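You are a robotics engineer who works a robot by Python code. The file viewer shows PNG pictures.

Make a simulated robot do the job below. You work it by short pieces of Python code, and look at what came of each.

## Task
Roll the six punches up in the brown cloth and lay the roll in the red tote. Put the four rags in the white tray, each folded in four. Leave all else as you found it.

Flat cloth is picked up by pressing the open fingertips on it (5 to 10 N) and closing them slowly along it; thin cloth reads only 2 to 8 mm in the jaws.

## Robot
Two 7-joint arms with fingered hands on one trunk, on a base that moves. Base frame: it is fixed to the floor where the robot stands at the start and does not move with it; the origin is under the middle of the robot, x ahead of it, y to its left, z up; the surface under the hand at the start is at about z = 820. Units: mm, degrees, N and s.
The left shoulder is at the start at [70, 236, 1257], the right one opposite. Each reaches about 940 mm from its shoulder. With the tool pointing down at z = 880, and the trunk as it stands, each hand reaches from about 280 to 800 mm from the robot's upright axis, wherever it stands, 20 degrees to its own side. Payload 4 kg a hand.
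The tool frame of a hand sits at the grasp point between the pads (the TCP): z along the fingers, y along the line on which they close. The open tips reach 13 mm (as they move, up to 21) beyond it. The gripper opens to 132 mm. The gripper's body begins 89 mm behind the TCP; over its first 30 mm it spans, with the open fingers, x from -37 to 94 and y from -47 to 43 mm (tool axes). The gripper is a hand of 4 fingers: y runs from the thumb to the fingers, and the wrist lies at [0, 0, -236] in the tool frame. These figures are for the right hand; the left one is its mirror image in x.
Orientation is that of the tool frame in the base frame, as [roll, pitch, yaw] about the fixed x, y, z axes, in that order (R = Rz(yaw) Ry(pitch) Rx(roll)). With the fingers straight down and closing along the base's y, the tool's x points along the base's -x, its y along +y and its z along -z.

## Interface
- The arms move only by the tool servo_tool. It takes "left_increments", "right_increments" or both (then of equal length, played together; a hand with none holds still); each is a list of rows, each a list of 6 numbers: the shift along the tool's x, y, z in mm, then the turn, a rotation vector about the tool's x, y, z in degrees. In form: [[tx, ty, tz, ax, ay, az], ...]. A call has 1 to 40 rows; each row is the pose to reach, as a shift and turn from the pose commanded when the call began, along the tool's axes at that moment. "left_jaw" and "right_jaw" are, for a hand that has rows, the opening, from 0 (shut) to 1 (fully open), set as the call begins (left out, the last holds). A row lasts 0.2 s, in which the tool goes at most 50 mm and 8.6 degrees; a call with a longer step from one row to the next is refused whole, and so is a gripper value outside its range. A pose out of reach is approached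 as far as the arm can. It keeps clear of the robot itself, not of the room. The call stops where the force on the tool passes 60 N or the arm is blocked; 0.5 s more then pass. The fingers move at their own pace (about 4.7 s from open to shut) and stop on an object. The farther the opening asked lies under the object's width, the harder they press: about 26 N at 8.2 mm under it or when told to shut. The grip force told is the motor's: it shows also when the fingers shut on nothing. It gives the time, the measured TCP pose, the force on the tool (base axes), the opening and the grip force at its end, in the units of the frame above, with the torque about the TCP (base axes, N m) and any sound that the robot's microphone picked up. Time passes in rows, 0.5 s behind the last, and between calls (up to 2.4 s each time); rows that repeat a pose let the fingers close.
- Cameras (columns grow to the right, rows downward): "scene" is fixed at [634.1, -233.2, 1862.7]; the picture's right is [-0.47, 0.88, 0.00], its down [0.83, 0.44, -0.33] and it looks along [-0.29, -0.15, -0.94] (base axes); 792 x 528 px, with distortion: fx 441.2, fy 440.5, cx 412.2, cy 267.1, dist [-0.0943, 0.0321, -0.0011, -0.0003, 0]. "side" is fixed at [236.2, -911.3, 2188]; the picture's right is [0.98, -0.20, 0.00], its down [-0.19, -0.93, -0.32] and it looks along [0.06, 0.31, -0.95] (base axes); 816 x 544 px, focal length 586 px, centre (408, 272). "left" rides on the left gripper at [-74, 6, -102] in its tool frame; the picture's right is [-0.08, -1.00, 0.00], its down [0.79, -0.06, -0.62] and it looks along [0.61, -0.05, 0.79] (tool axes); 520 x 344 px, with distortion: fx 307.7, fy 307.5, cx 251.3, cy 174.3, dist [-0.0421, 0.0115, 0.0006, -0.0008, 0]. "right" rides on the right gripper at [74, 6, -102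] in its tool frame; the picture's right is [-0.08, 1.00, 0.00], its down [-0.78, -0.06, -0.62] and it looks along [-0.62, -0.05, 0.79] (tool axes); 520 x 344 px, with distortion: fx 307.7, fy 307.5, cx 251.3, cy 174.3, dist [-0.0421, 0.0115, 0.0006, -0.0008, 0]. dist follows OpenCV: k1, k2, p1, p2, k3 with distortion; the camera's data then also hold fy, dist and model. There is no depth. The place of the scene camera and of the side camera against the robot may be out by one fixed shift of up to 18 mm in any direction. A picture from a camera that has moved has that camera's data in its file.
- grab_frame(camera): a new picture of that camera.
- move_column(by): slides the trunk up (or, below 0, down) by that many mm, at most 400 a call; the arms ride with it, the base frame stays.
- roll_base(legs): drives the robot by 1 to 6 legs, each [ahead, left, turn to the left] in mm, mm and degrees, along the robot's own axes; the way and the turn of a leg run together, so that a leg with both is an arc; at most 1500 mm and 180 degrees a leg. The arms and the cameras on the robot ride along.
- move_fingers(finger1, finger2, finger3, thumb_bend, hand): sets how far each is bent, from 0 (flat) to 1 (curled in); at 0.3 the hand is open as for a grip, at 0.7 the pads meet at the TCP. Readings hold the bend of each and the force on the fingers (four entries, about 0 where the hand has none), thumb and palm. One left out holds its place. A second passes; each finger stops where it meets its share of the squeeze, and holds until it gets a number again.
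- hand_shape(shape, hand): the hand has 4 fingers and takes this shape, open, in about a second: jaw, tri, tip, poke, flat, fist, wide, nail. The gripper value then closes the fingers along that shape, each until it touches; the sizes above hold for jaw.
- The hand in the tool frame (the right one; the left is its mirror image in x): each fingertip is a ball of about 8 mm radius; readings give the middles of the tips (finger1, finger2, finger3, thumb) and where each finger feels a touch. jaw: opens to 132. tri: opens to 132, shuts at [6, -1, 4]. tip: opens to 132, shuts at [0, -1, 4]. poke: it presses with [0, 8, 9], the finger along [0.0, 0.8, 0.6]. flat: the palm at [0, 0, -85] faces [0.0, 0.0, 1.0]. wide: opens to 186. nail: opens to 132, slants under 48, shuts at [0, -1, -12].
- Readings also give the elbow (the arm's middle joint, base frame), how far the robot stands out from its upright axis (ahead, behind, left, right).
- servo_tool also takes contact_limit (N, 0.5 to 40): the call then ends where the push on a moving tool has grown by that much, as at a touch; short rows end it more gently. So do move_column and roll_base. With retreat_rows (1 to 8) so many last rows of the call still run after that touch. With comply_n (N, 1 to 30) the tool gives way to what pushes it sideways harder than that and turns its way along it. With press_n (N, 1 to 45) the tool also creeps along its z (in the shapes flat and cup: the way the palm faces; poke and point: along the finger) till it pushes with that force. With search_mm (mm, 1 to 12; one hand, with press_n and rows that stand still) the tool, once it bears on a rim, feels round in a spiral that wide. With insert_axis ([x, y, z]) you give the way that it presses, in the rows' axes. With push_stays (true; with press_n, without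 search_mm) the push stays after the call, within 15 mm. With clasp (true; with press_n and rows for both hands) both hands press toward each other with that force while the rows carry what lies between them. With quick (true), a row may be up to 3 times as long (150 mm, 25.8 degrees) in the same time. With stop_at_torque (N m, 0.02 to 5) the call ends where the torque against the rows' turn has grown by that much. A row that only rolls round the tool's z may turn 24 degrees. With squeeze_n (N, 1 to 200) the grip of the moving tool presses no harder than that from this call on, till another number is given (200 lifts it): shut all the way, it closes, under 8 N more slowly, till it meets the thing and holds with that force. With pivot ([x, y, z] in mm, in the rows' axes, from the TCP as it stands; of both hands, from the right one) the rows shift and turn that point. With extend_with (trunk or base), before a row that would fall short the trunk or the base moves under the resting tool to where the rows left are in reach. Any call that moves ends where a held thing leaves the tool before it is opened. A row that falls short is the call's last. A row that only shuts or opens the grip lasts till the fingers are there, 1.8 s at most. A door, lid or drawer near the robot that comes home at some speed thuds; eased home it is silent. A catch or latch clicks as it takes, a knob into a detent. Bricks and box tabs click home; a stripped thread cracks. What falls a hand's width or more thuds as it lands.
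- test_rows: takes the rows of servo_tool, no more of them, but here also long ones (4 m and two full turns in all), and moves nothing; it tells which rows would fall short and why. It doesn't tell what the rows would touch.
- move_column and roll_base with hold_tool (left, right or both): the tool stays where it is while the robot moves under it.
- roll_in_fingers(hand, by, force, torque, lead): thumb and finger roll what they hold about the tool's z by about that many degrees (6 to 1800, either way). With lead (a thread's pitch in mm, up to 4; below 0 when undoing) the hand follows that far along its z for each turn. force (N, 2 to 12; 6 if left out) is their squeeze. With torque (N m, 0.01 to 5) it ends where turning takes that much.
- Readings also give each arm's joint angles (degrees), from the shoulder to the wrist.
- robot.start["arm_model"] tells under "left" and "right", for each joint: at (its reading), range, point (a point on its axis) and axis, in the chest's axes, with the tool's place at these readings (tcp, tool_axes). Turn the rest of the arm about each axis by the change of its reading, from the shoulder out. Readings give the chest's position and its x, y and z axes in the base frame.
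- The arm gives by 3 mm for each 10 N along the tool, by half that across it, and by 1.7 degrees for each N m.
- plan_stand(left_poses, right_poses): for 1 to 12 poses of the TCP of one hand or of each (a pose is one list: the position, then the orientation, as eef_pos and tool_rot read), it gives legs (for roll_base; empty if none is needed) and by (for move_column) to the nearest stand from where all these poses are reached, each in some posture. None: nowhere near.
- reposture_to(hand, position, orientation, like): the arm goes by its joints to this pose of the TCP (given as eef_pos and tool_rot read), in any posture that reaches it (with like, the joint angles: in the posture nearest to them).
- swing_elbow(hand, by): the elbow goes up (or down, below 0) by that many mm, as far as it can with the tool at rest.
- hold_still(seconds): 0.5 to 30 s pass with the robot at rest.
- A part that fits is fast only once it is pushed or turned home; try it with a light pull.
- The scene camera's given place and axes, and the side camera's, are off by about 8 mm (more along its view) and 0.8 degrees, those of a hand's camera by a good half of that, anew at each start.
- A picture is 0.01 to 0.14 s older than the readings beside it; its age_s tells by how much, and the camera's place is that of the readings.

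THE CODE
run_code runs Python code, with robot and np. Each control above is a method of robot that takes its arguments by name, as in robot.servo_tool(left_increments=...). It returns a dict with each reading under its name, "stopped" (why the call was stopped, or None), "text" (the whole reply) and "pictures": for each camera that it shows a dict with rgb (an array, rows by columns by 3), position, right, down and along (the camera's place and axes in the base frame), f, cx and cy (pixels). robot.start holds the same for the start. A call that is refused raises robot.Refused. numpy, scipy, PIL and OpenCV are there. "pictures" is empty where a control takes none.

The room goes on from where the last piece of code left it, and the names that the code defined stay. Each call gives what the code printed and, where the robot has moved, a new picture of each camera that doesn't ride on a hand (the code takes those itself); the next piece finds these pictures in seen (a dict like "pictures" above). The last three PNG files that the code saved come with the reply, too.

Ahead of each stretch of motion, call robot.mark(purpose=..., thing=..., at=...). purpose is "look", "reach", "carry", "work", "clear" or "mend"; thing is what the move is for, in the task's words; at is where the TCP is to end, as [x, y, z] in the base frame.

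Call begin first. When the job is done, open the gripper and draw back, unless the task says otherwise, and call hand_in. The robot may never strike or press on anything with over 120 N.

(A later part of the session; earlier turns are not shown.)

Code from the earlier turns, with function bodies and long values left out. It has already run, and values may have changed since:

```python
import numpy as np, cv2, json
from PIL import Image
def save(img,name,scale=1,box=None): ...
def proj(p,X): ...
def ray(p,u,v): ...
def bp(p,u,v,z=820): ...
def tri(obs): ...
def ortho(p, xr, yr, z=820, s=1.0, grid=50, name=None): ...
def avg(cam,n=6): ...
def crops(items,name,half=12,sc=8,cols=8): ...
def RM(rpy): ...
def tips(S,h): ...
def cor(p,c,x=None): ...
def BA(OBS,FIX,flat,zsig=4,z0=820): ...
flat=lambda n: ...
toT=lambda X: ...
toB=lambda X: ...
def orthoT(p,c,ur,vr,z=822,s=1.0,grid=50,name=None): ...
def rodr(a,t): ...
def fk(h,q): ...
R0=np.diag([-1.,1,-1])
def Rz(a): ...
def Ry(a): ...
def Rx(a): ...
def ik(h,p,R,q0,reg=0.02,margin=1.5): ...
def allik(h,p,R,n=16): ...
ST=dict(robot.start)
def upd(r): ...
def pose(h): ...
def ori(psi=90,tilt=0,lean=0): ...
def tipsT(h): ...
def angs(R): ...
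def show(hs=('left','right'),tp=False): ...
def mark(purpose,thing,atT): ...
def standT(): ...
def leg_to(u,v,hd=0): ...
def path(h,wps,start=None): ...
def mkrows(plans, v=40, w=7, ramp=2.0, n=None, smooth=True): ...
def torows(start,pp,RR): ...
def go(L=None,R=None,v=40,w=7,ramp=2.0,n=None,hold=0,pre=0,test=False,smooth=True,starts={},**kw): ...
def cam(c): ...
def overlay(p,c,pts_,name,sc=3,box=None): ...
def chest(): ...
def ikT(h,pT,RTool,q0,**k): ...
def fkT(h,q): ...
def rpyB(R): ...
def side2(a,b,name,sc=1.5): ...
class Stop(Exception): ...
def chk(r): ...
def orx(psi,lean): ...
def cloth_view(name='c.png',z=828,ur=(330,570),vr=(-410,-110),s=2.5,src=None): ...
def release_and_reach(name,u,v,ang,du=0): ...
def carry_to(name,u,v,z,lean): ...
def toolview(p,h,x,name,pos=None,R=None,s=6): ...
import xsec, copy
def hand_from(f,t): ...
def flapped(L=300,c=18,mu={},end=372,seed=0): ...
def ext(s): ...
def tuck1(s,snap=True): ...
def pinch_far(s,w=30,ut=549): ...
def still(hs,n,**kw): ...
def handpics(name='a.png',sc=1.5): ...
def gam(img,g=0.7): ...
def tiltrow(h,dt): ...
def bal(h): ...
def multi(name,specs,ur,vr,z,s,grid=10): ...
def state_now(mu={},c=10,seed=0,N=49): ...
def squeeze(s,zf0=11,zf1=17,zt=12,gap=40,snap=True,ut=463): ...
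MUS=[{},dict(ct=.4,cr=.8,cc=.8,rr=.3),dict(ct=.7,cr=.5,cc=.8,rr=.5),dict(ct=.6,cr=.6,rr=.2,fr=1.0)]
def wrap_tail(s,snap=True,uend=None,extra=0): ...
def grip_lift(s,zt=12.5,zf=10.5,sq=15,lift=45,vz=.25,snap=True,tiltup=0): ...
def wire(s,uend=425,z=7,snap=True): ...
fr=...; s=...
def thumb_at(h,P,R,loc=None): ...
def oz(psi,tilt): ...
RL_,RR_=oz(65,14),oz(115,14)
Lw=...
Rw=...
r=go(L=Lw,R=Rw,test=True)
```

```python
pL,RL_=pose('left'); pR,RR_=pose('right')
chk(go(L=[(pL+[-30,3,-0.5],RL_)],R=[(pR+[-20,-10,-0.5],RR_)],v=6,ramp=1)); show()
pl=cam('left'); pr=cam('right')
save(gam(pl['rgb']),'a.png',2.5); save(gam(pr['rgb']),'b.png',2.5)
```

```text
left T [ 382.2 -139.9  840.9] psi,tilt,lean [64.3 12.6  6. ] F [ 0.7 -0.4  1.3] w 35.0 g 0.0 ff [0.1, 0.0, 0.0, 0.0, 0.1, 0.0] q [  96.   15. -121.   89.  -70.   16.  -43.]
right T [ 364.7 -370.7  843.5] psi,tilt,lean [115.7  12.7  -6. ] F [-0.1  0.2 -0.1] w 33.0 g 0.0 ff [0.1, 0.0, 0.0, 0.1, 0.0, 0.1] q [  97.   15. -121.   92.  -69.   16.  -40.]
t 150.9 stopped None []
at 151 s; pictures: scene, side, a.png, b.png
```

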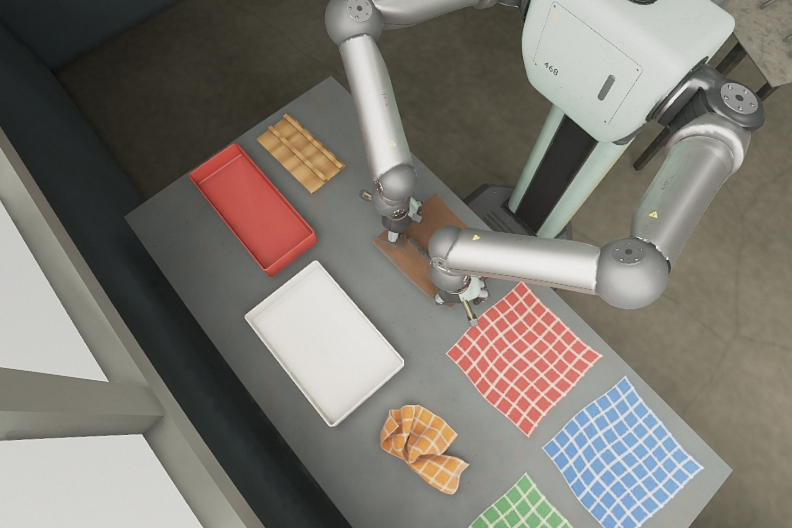

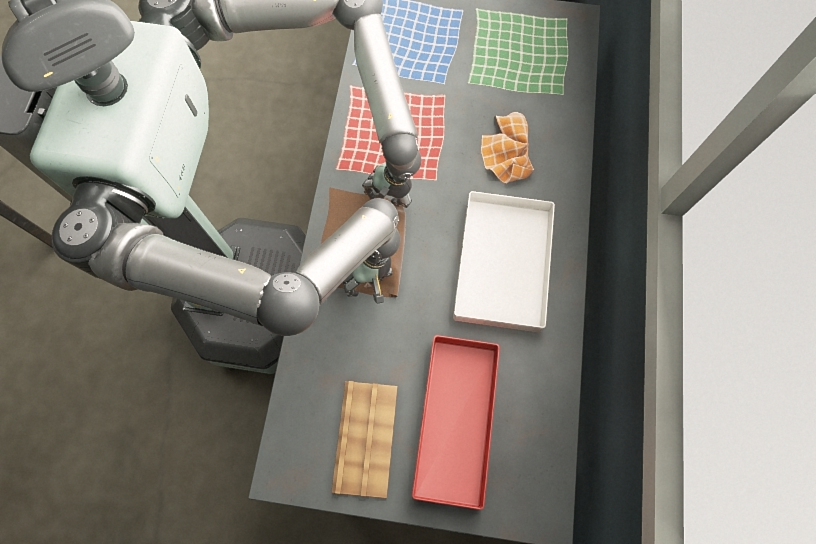

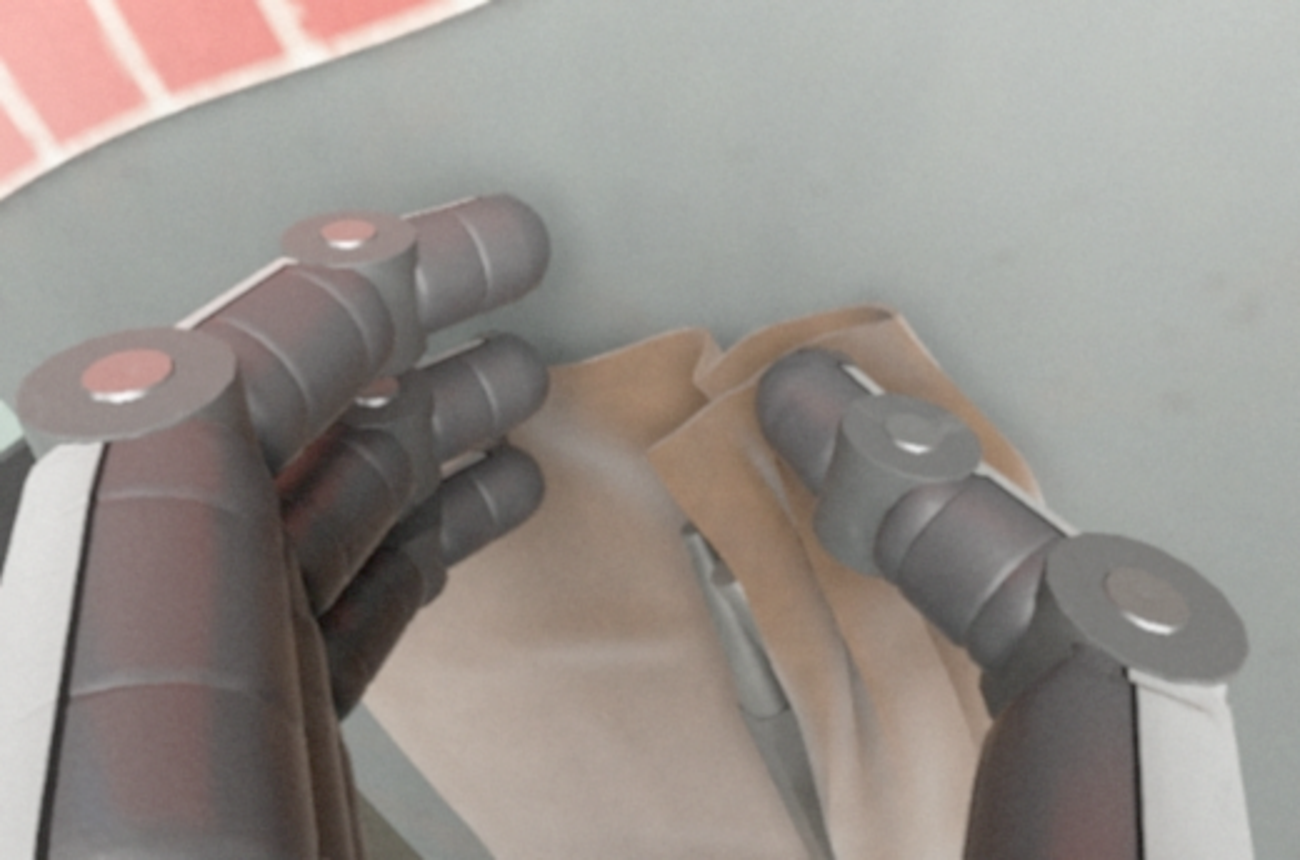

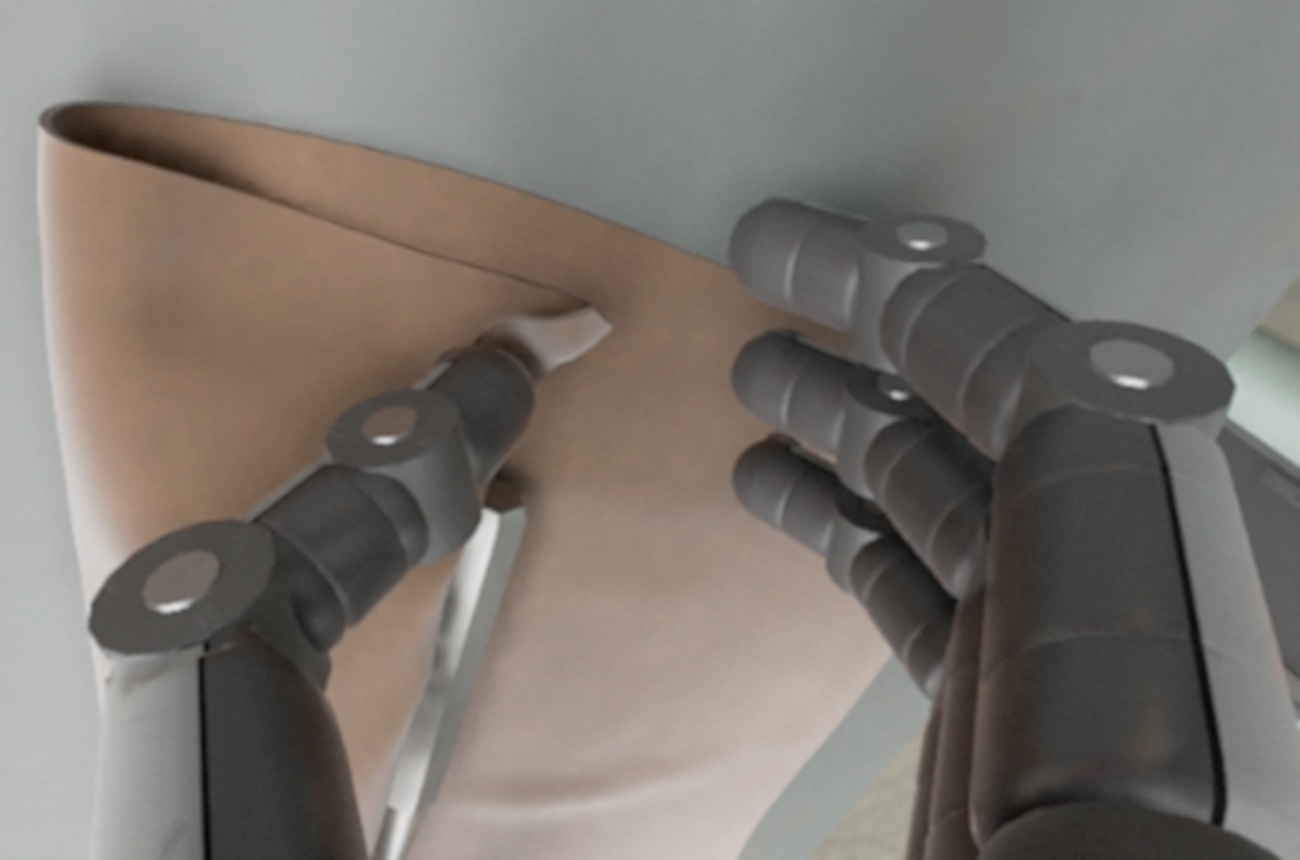

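```python
import inspect
show(['left','right'],True)
```

```text
left T [ 382.2 -139.9  840.9] psi,tilt,lean [64.3 12.6  6. ] F [ 0.7 -0.4  1.3] w 35.0 g 0.0 ff [0.1, 0.0, 0.0, 0.0, 0.1, 0.0] q [  96.   15. -121.   89.  -70.   16.  -43.]
   tips [[-23.5, 24.7, 5.2], [0.5, 23.4, 5.2], [22.8, 25.1, 5.2], [-0.5, -25.5, 3.1]] bend [0.6, 0.6, 0.6, 0.59] T [[369.3, -108.0, 841.8], [360.3, -130.2, 841.5], [349.3, -149.7, 841.9], [404.2, -149.6, 831.8]]
right T [ 364.7 -370.7  843.5] psi,tilt,lean [115.7  12.7  -6. ] F [-0.1  0.2 -0.1] w 33.0 g 0.0 ff [0.1, 0.0, 0.0, 0.1, 0.0, 0.1] q [  97.   15. -121.   92.  -69.   16.  -40.]
   tips [[23.1, 24.6, 5.5], [0.4, 25.3, 5.3], [-23.1, 25.3, 4.6], [0.7, -26.0, 3.6]] bend [0.6, 0.6, 0.6, 0.6] T [[351.6, -402.3, 844.1], [341.5, -381.9, 844.5], [331.7, -360.6, 845.2], [387.1, -361.0, 833.7]]
t 150.9 stopped None []
at 151 s; pictures: none, as the robot has not moved
```

```python
ps=avg('scene',4); pd=avg('side',4)
save(ps['rgb'],'s.png',1.6)
cloth_view('c.png',z=826,ur=(200,520),vr=(-430,-90),s=2.2)
pa,pl=handpics('a.png',1.6)
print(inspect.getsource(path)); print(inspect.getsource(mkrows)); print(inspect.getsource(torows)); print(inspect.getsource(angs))
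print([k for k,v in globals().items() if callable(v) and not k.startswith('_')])
```

```text
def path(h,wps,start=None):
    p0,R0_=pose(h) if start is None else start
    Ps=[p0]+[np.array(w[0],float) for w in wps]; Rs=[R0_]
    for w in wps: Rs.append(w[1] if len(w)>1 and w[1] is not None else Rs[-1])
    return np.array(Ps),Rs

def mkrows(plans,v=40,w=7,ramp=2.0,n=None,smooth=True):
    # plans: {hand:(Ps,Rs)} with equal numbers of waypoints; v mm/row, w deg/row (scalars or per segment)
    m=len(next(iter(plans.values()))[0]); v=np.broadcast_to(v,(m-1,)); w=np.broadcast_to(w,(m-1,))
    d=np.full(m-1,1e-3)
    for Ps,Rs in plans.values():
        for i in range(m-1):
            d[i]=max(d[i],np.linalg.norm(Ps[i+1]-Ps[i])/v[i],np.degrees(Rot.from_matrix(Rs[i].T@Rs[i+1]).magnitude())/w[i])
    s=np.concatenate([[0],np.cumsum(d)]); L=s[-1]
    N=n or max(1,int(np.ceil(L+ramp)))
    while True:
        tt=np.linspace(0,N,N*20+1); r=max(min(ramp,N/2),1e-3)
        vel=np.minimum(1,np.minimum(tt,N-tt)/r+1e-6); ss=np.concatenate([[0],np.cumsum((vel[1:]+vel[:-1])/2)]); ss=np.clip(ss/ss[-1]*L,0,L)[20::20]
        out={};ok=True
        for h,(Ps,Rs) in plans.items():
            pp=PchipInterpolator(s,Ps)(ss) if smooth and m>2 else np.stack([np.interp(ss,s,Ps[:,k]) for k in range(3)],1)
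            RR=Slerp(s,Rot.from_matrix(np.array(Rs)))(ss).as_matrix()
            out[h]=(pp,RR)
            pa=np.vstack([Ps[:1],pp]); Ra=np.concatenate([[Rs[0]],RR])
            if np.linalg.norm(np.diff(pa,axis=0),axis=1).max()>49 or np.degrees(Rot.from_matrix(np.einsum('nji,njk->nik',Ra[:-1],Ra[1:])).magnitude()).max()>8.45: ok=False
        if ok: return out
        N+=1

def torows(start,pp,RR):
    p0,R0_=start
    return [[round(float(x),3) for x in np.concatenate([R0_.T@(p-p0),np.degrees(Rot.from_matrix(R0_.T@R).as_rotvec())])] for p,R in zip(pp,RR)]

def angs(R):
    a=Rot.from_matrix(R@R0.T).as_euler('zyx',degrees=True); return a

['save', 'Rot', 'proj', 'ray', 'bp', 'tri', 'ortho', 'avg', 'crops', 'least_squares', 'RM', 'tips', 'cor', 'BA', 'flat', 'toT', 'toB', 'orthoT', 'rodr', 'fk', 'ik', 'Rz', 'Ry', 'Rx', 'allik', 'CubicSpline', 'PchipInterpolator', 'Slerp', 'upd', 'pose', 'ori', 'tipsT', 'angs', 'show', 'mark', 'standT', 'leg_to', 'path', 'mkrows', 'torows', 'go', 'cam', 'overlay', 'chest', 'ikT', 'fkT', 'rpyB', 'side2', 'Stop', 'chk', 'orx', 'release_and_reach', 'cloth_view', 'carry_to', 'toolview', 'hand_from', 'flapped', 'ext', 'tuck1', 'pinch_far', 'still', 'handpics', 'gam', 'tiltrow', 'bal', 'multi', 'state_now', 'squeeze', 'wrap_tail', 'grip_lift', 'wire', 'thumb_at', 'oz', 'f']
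at 151 s; pictures: s.png, c.png, a.png
```

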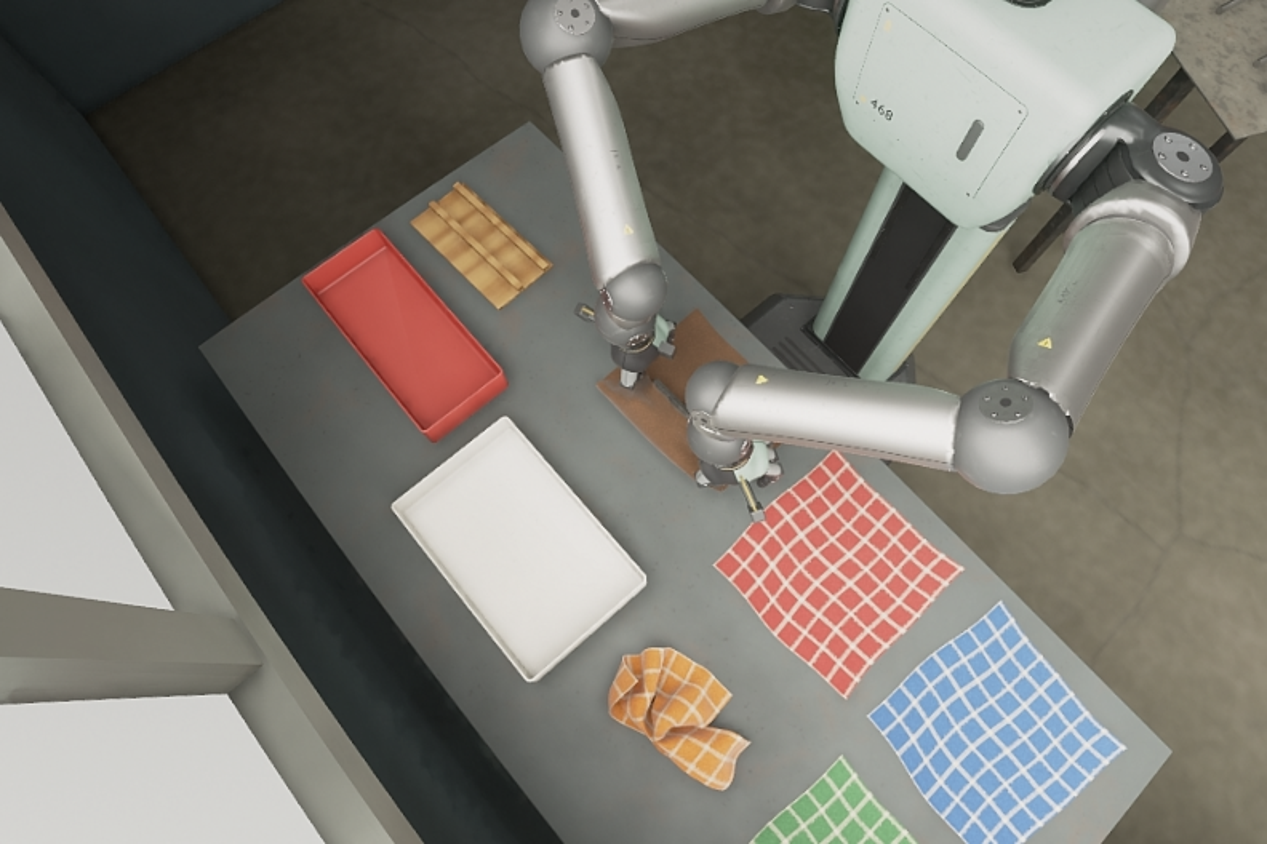

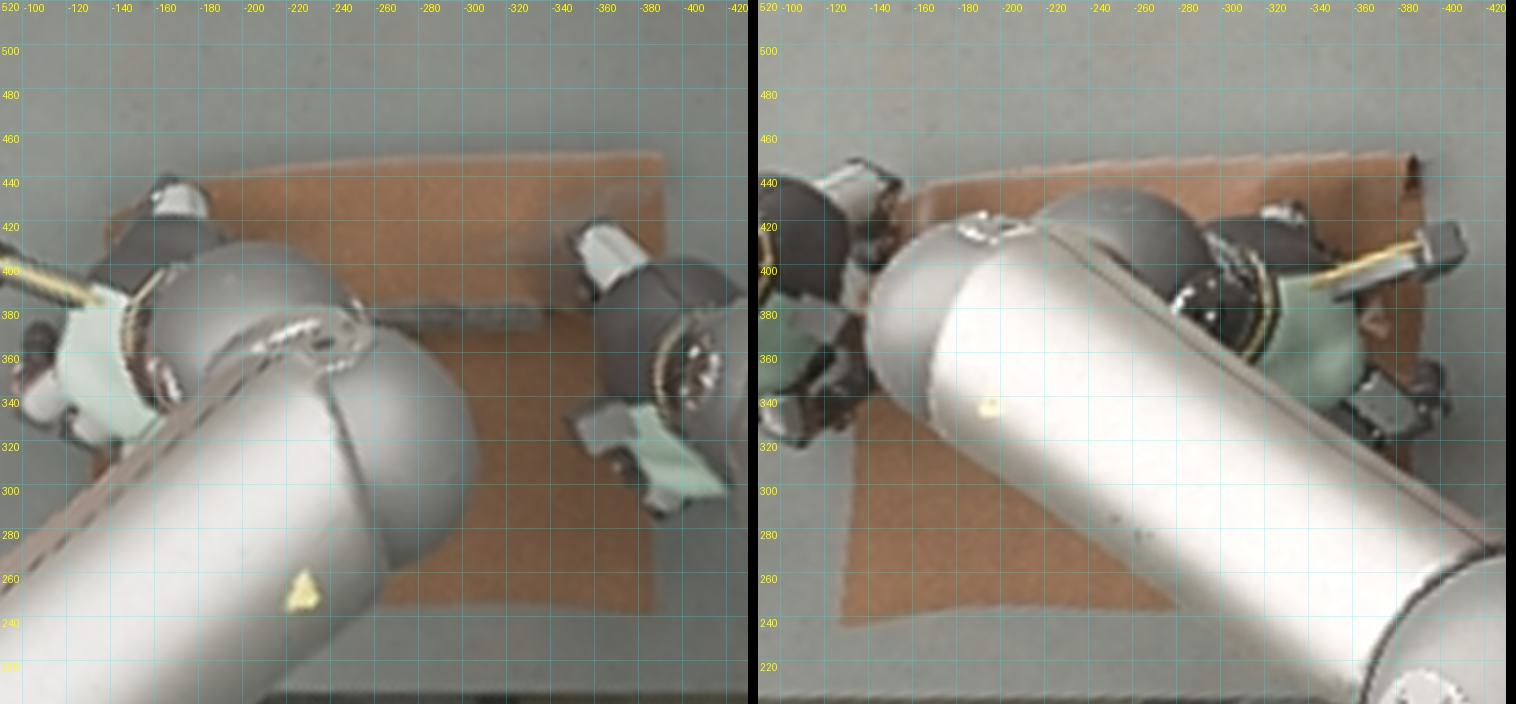

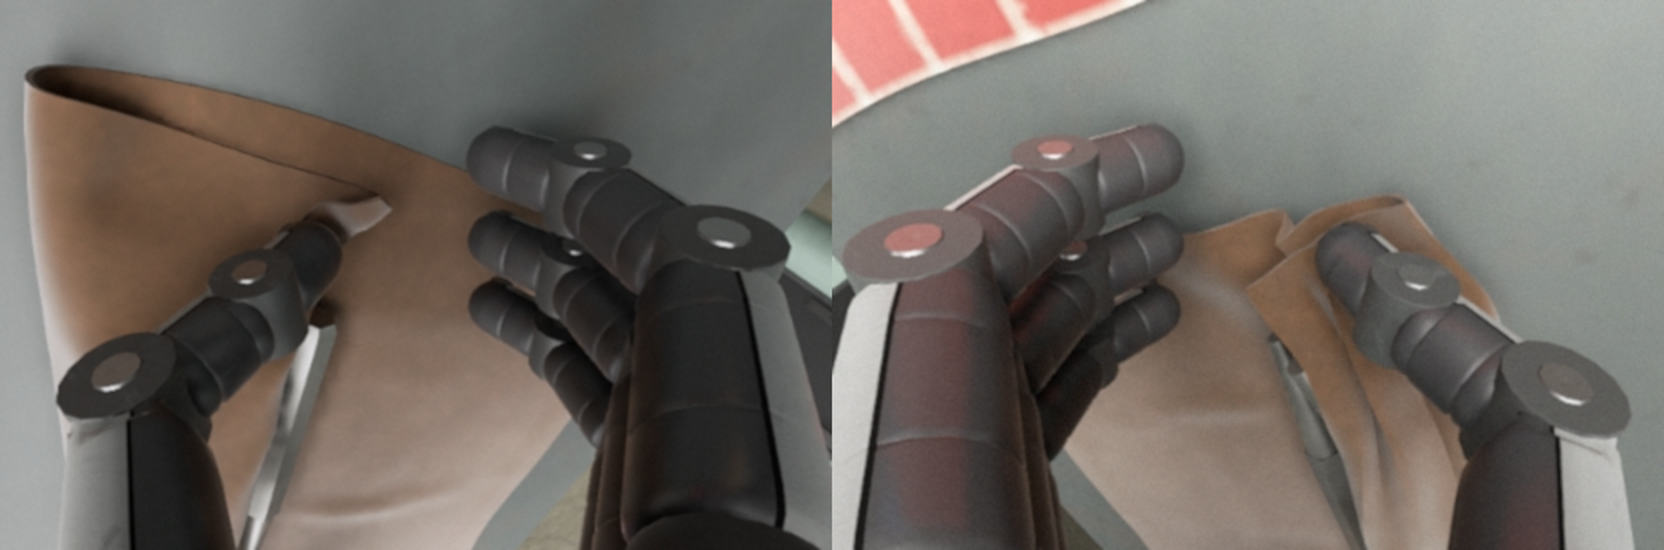

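```python
import xsec
multi('m.png',[(pa,'right'),(pl,'left'),(ps,'scene')],(340,470),(-410,-110),829,3.2)
```

```text
at 151 s; pictures: m.png
```

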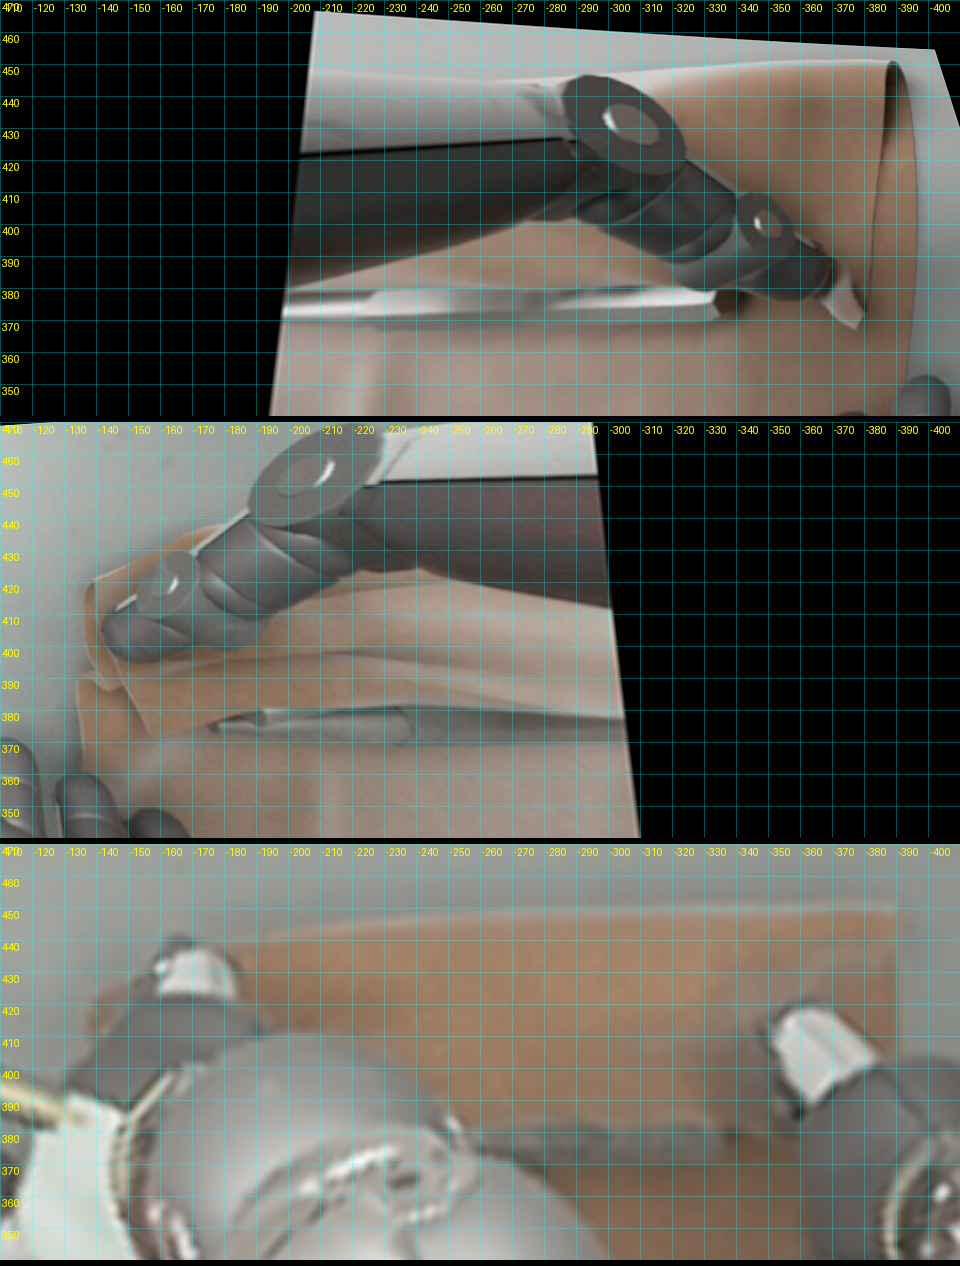

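```python
import time
import copy
def tailsim(c=10,mu={},w=44,adv=12,N=61):
    s=state_now(mu=mu,c=c,N=N)
    F,T=xsec.handworld(0,0,0,w); u=245-F[0][0]
    s.jump((u,30,0,w)); s.move((u,13.6,0,w),ds=1)
    ut=u+T[0][0]; _,T2=xsec.handworld(0,0,0,0); u2=ut-T2[0][0]
    s.move((u2,13.6,0,0),ds=.5); s.move((u2,14.5,0,-2),snap='pinch')
    return s
t0=time.time(); s0=tailsim(); print(time.time()-t0, s0.hand)
s=copy.deepcopy(s0)
for p in [(315,50),(345,80),(385,88),(425,75),(455,50),(475,30),(482,20)]:
    s.move((p[0],p[1],0,-2),ds=1.5,snap=str(p))
print(time.time()-t0)
xsec.draw(s.frames,s.N,'m.png',cols=3,sc=2.0,W=260,Hh=120)
```

```text
1.1137011051177979 (np.float64(296.8070175438596), np.float64(14.5), np.float64(0.0), np.float64(-2.0))
4.119928359985352
at 151 s; pictures: m.png
```

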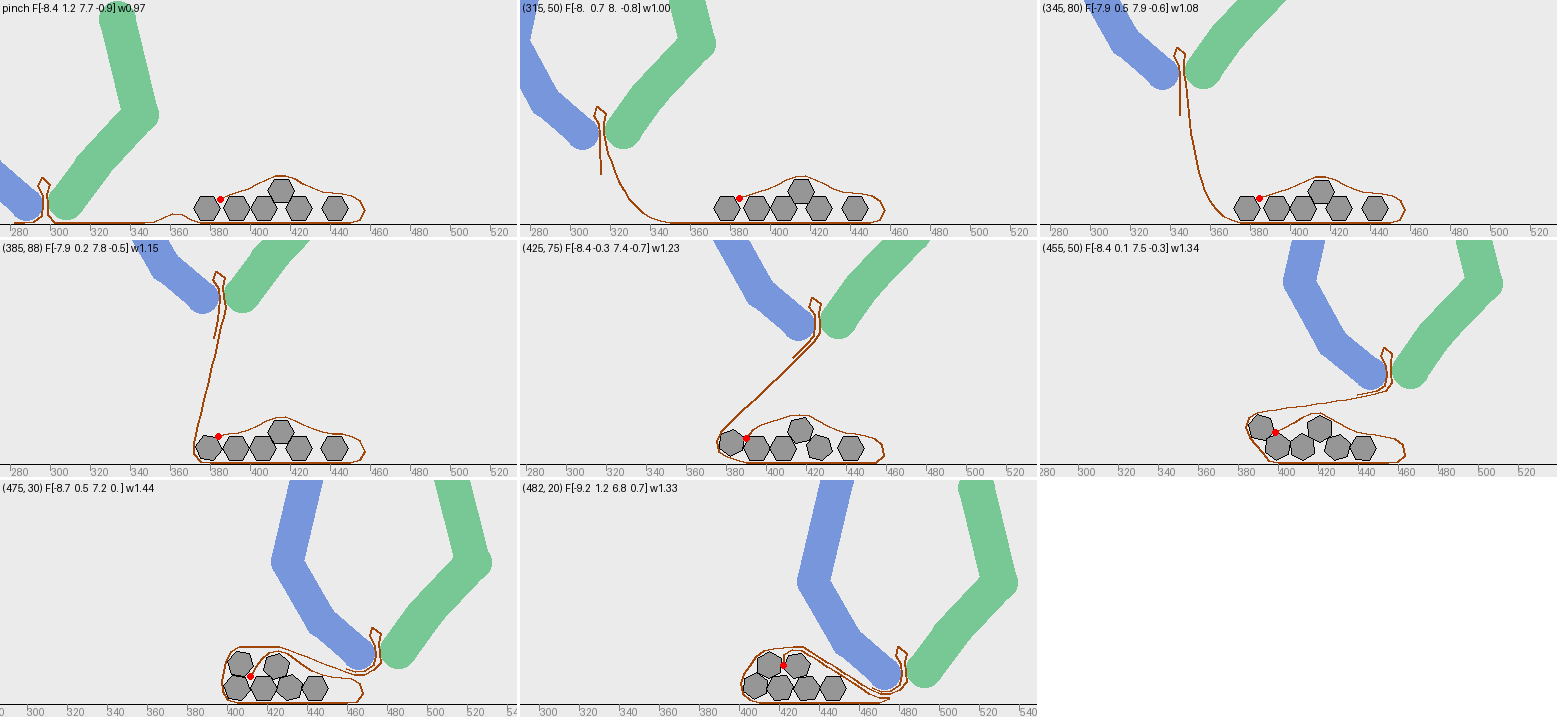

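```python
RL=pose('left')[1]; RR_=pose('right')[1]
pL=thumb_at('left',(385,-157,833),RL)
mark('work','flap of the brown cloth',thumb_at('left',(360,-142,831),RL))
chk(go(L=[(thumb_at('left',(403,-150,843),RL),RL),(thumb_at('left',(388,-156,844),RL),RL),(pL,RL)],v=8,ramp=1))
show(tp=True)
pa,pl=handpics('a.png',1.6)
```

```text
left T [ 363.  -147.2  841.5] psi,tilt,lean [64.3 12.6  6. ] F [ 0.4 -0.1  2.3] w 33.7 g 0.0 ff [0.1, 0.0, 0.0, 0.0, 0.0, 0.1] q [  96.   16. -120.   93.  -71.   15.  -40.]
   tips [[-23.5, 24.7, 5.2], [0.5, 23.4, 5.2], [22.8, 25.1, 5.2], [-0.5, -25.5, 3.1]] bend [0.6, 0.6, 0.6, 0.6] T [[350.1, -115.3, 842.4], [341.1, -137.6, 842.1], [330.2, -157.1, 842.5], [385.0, -156.9, 832.4]]
right T [ 364.5 -370.6  843.7] psi,tilt,lean [115.7  12.7  -6. ] F [-0.1  0.1 -0.1] w 33.0 g 0.0 ff [0.1, 0.0, 0.0, 0.0, 0.0, 0.0] q [  97.   15. -121.   92.  -69.   16.  -40.]
   tips [[23.1, 24.6, 5.5], [0.4, 25.3, 5.3], [-23.1, 25.3, 4.6], [0.7, -26.0, 3.6]] bend [0.6, 0.6, 0.6, 0.6] T [[351.4, -402.2, 844.3], [341.3, -381.9, 844.7], [331.5, -360.6, 845.4], [386.9, -361.0, 833.9]]
t 152.8 stopped None []
at 153 s; pictures: scene, side, a.png
```

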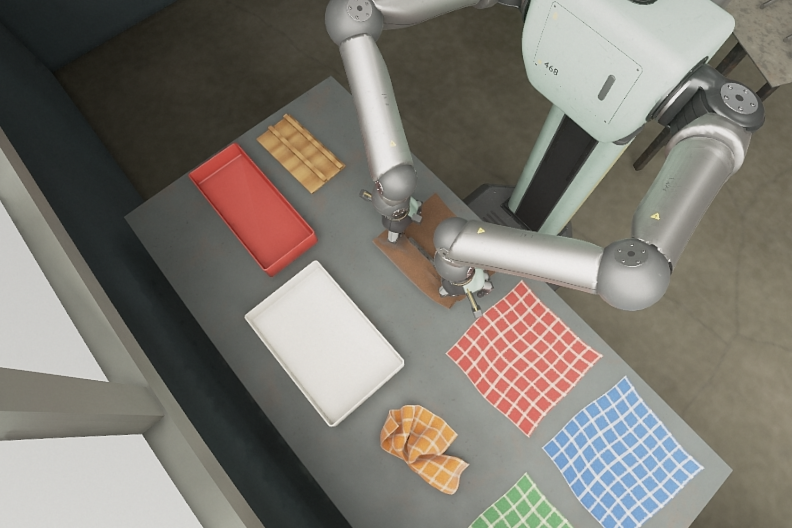

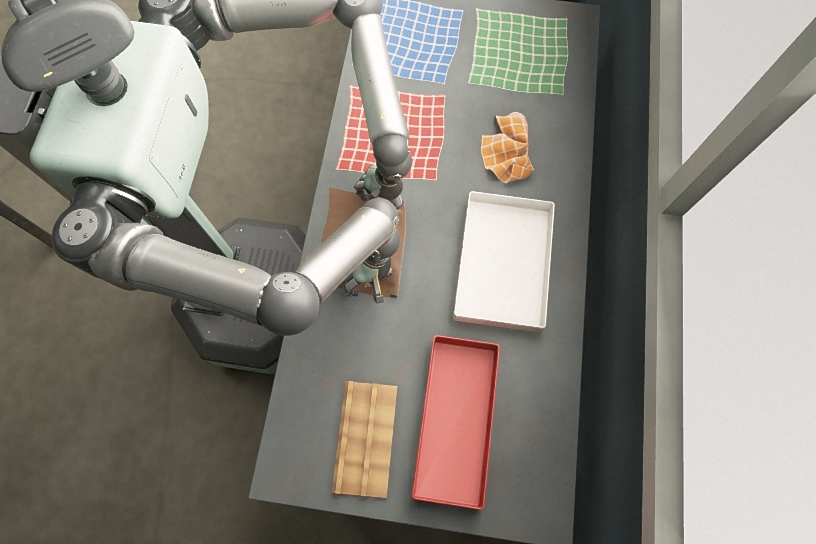

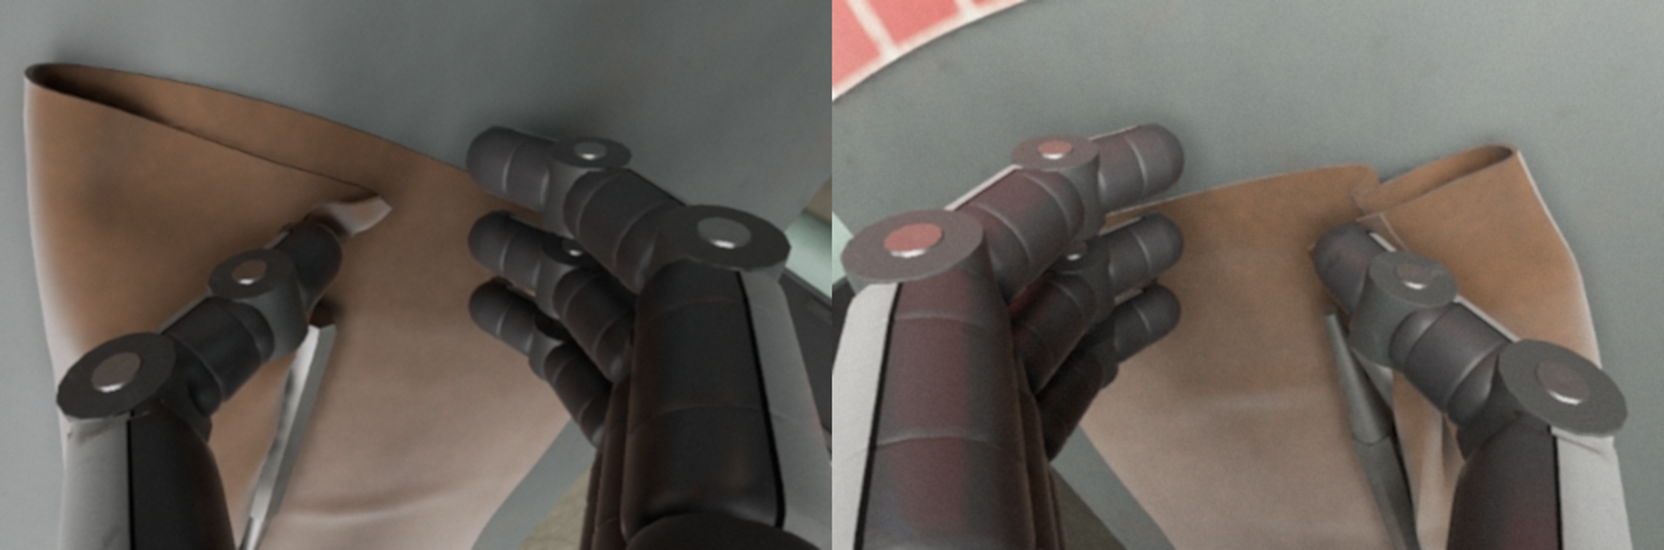

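```python
pL,RL=pose('left'); pR,RR_=pose('right')
chk(go(L=[(pL+[-24,12,-0.6],RL)],R=[(pR+[-24,-11,-0.6],RR_)],v=4,ramp=1,pre=3,press_n=2.5))
show(tp=True)
pa,pl=handpics('a.png',1.6)
multi('m.png',[(pa,'right'),(pl,'left'),(cam('scene'),'scene')],(330,470),(-410,-110),829,3.0)
```

```text
left T [ 339.  -135.3  839.6] psi,tilt,lean [64.3 12.6  6. ] F [ 0.6 -0.4  2.1] w 33.3 g 0.2 ff [0.0, 0.1, 0.0, 0.1, 0.1, 0.0] q [  96.   19. -120.   99.  -70.   12.  -37.]
   tips [[-23.5, 24.7, 5.2], [0.5, 23.4, 5.2], [22.8, 25.1, 5.2], [0.4, -26.3, 4.3]] bend [0.6, 0.6, 0.6, 0.6] T [[326.0, -103.3, 840.5], [317.0, -125.6, 840.2], [306.1, -145.1, 840.6], [361.0, -146.0, 829.1]]
right T [ 340.8 -381.5  842.9] psi,tilt,lean [115.7  12.6  -5.9] F [0.8 1.4 1.6] w 33.7 g 0.0 ff [0.0, 0.0, 0.0, 0.0, 0.1, 0.0] q [  97.   18. -121.   99.  -69.   13.  -37.]
   tips [[23.1, 24.6, 5.5], [0.4, 25.3, 5.3], [-23.1, 25.3, 4.6], [-0.3, -27.3, 4.8]] bend [0.6, 0.6, 0.6, 0.6] T [[327.7, -413.1, 843.4], [317.5, -392.8, 843.8], [307.8, -371.4, 844.6], [363.6, -370.5, 831.7]]
t 155.5 stopped None []
at 156 s; pictures: scene, side, a.png, m.png
```

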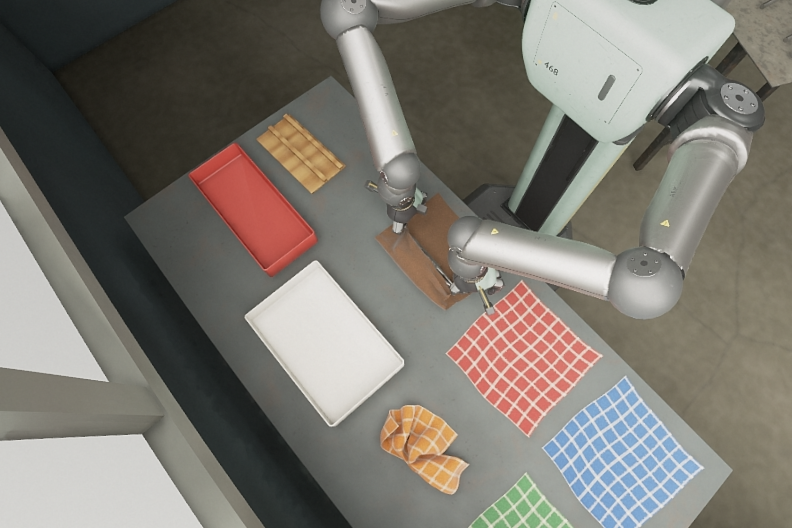

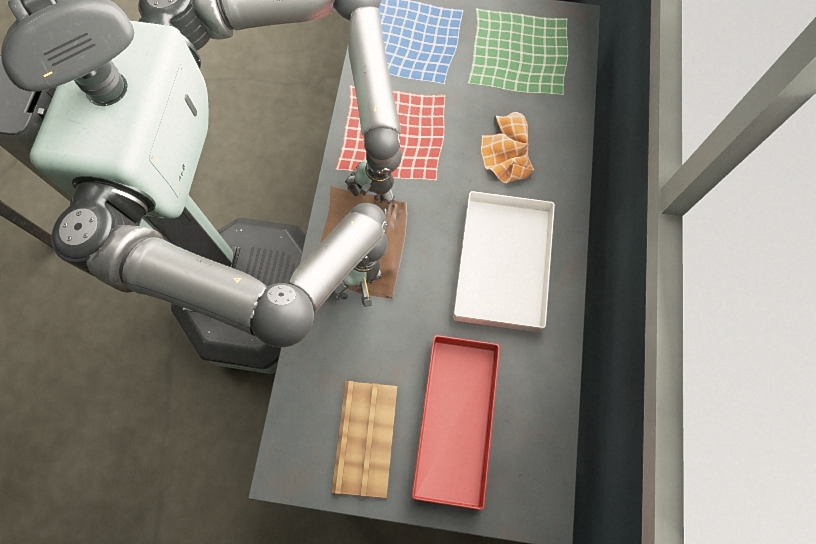

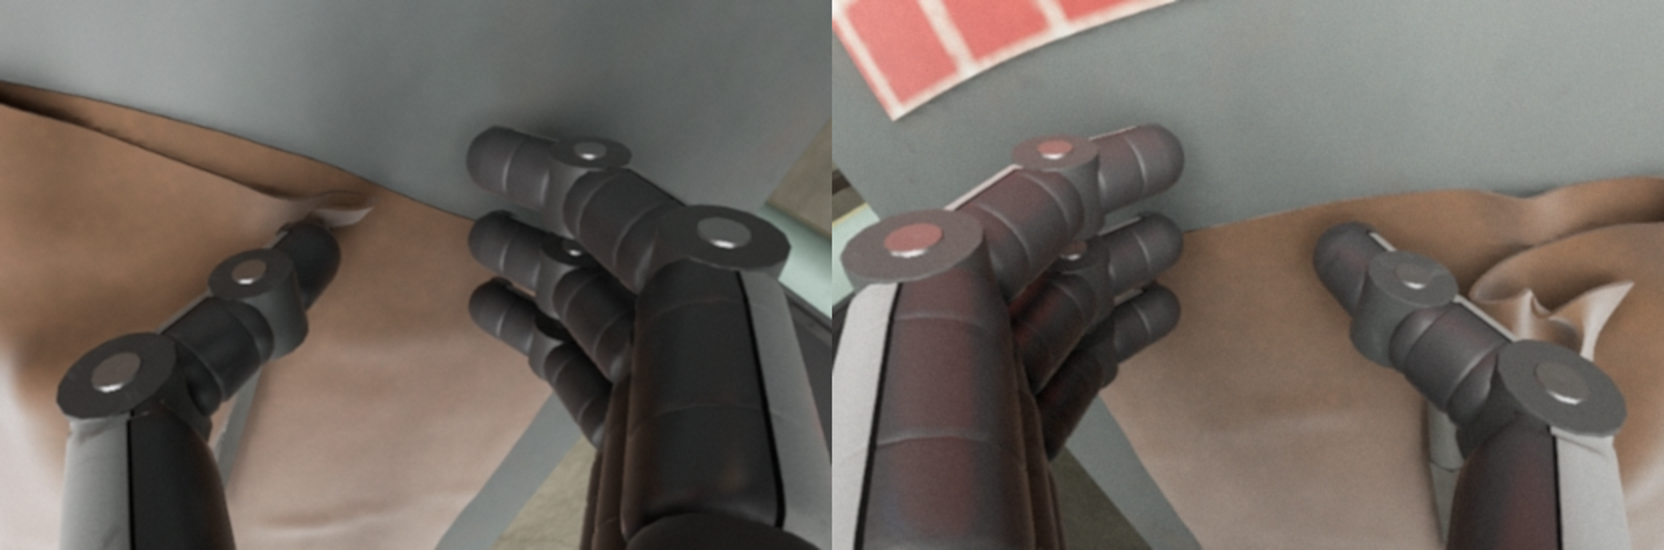

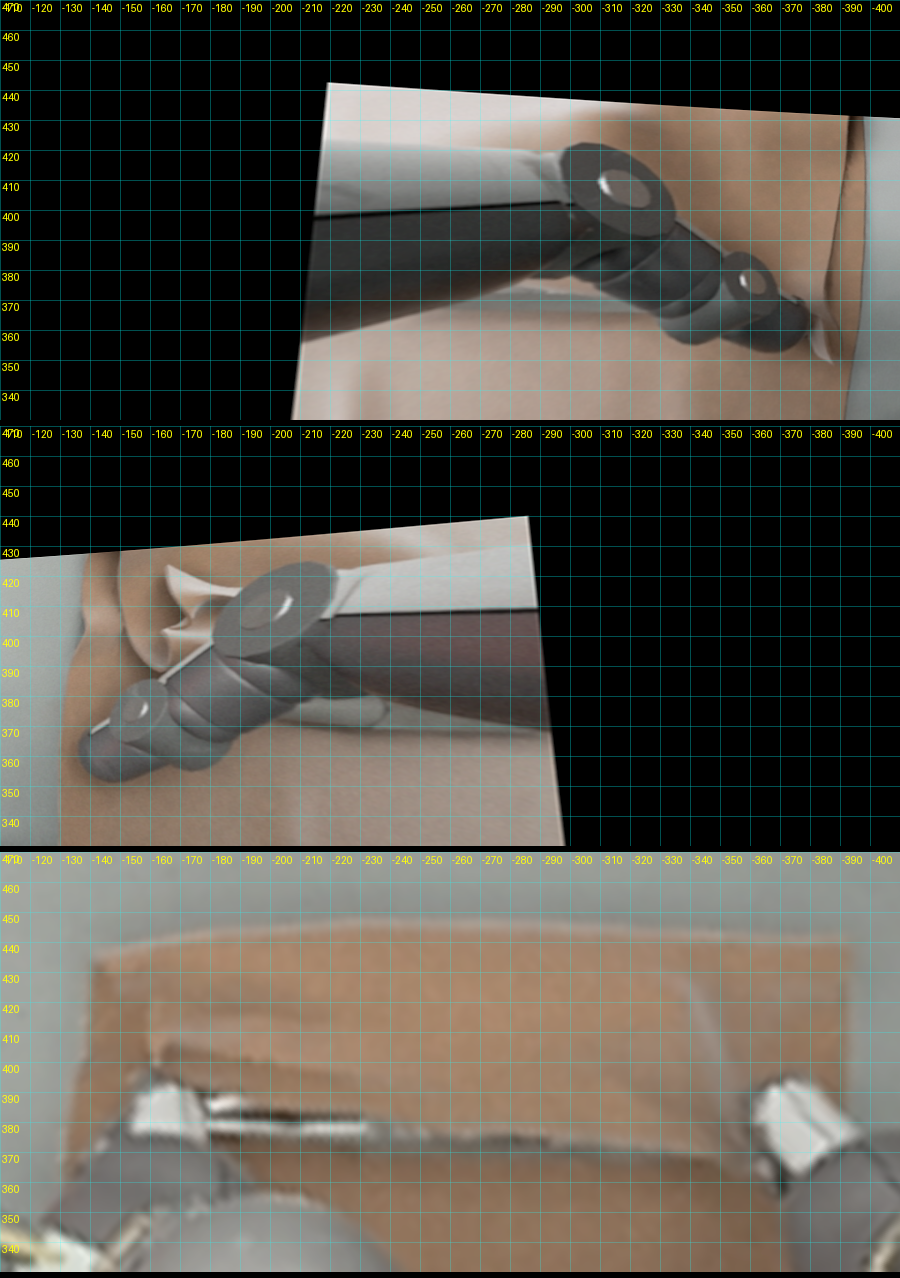

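```python
pl=avg('left',4); ps=avg('scene',6); pd=avg('side',6)
save(gam(pl['rgb'],.8),'a.png',4,(330,100,520,344))
ims=[orthoT(p,c,(340,460),(-300,-120),z=829,s=4.5,grid=10) for p,c in ((ps,'scene'),(pd,'side'))]
im=Image.new('RGB',(ims[0].width*2+10,ims[0].height)); im.paste(ims[0],(0,0)); im.paste(ims[1],(ims[0].width+10,0)); im.save('m.png')
for c,p in (('left',pl),('scene',ps),('side',pd)): print(c,toT(cor(p,c)['position']).round())
```

```text
left [383. -77. 938.]
scene [ 665.  -14. 1837.]
side [ 534. -769. 2171.]
at 156 s; pictures: a.png, m.png
```

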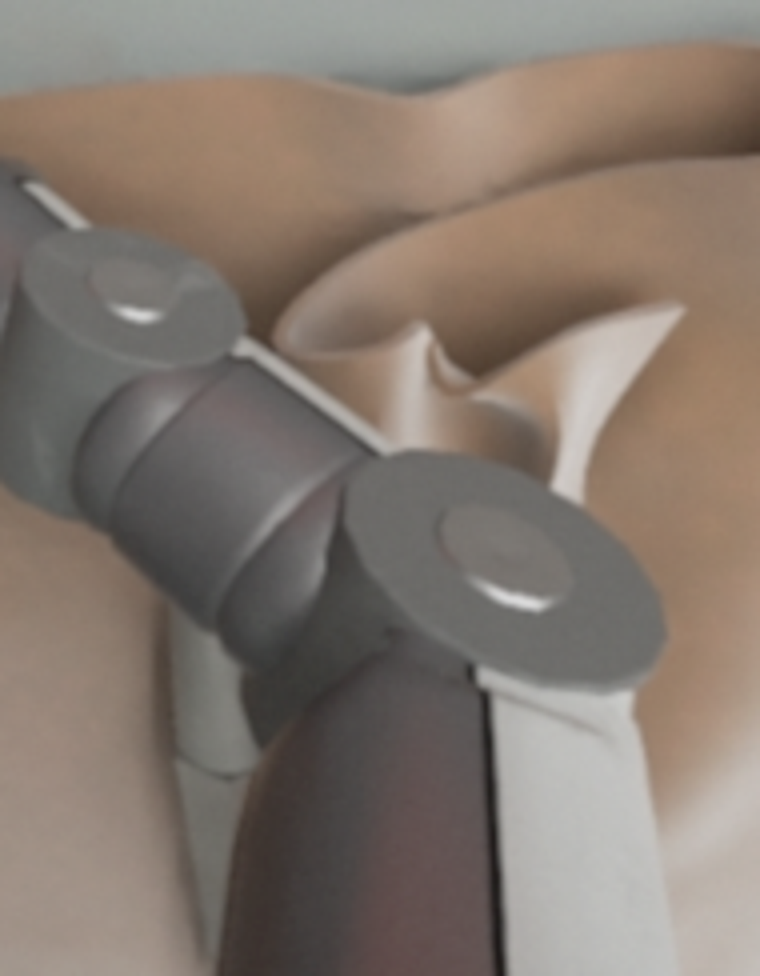

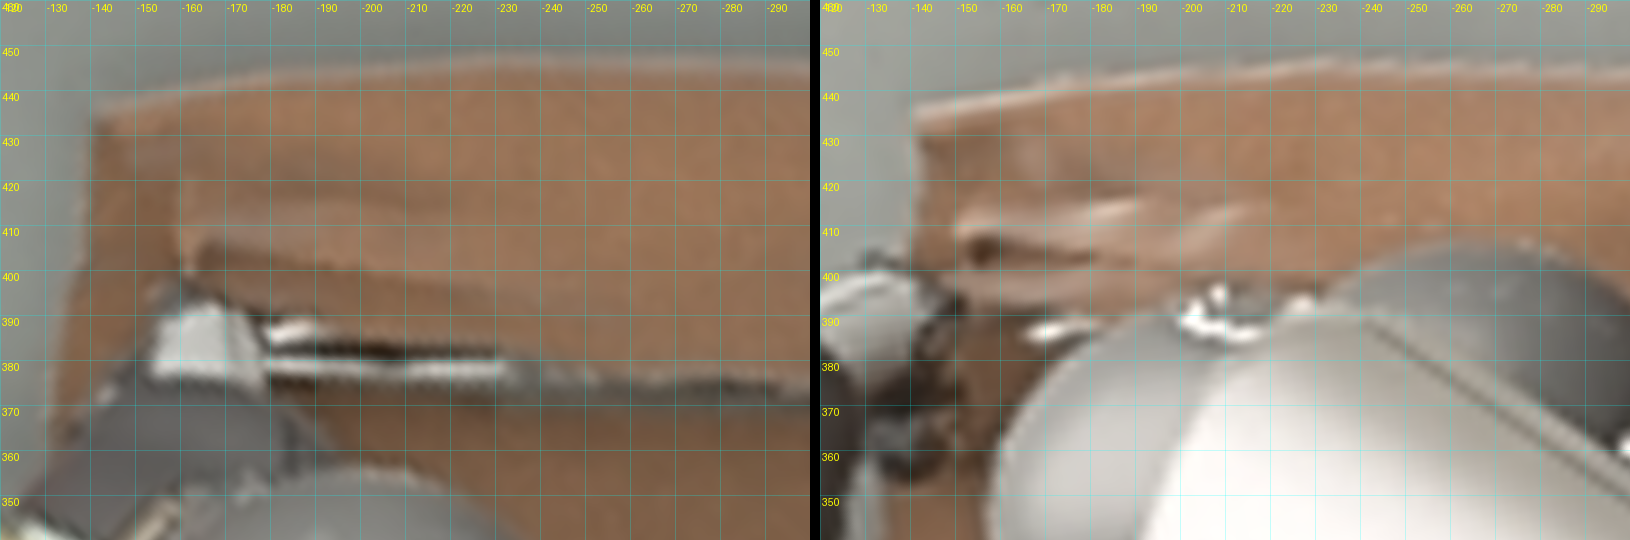

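```python
def cop(h):
    _,R=pose(h); F=R.T@toT(ST[h+'_force']); t=R.T@toT(ST[h+'_ft_torque'])*1000
    fz=min(F[2],-1.0); z=13.
    return np.array([(z*F[0]-t[1])/fz,(t[0]+z*F[1])/fz]).round(1)   # centre of pressure, tool x,y (y<0: on thumb)
cloth_view('c.png',z=822,ur=(210,330),vr=(-410,-110),s=2.5)
RLp=oz(180,1); RRp=oz(0,0.5)
# thumb centre 9 mm inside the side edge, 11 mm from the near edge ; thumb at y=-30
tL=np.array([250,-137-30,858.]); tR=np.array([254,-379+30,860.])
pL,RL=pose('left'); pR,RR_=pose('right')
WL=[(pL+[-6,0,16],oz(70,11)),((275,-150,868),oz(140,4)),(tL,RLp)]
WR=[(pR+[-6,0,16],oz(110,11)),((278,-366,870),oz(40,4)),(tR,RRp)]
go(L=WL,R=WR,v=25,w=8,test=True)
```

```text
17 rows: every row is in reach
left fingertips at the last pose, as now bent (base frame): [[148.0, -256.0, 853.0], [170.0, -264.0, 853.0], [191.0, -273.0, 853.0], [187.0, -217.0, 854.0]]
right fingertips at the last pose, as now bent (base frame): [[107.0, -384.0, 855.0], [129.0, -391.0, 855.0], [151.0, -399.0, 855.0], [112.0, -439.0, 855.0]]
at 156 s; pictures: scene, side, c.png
```

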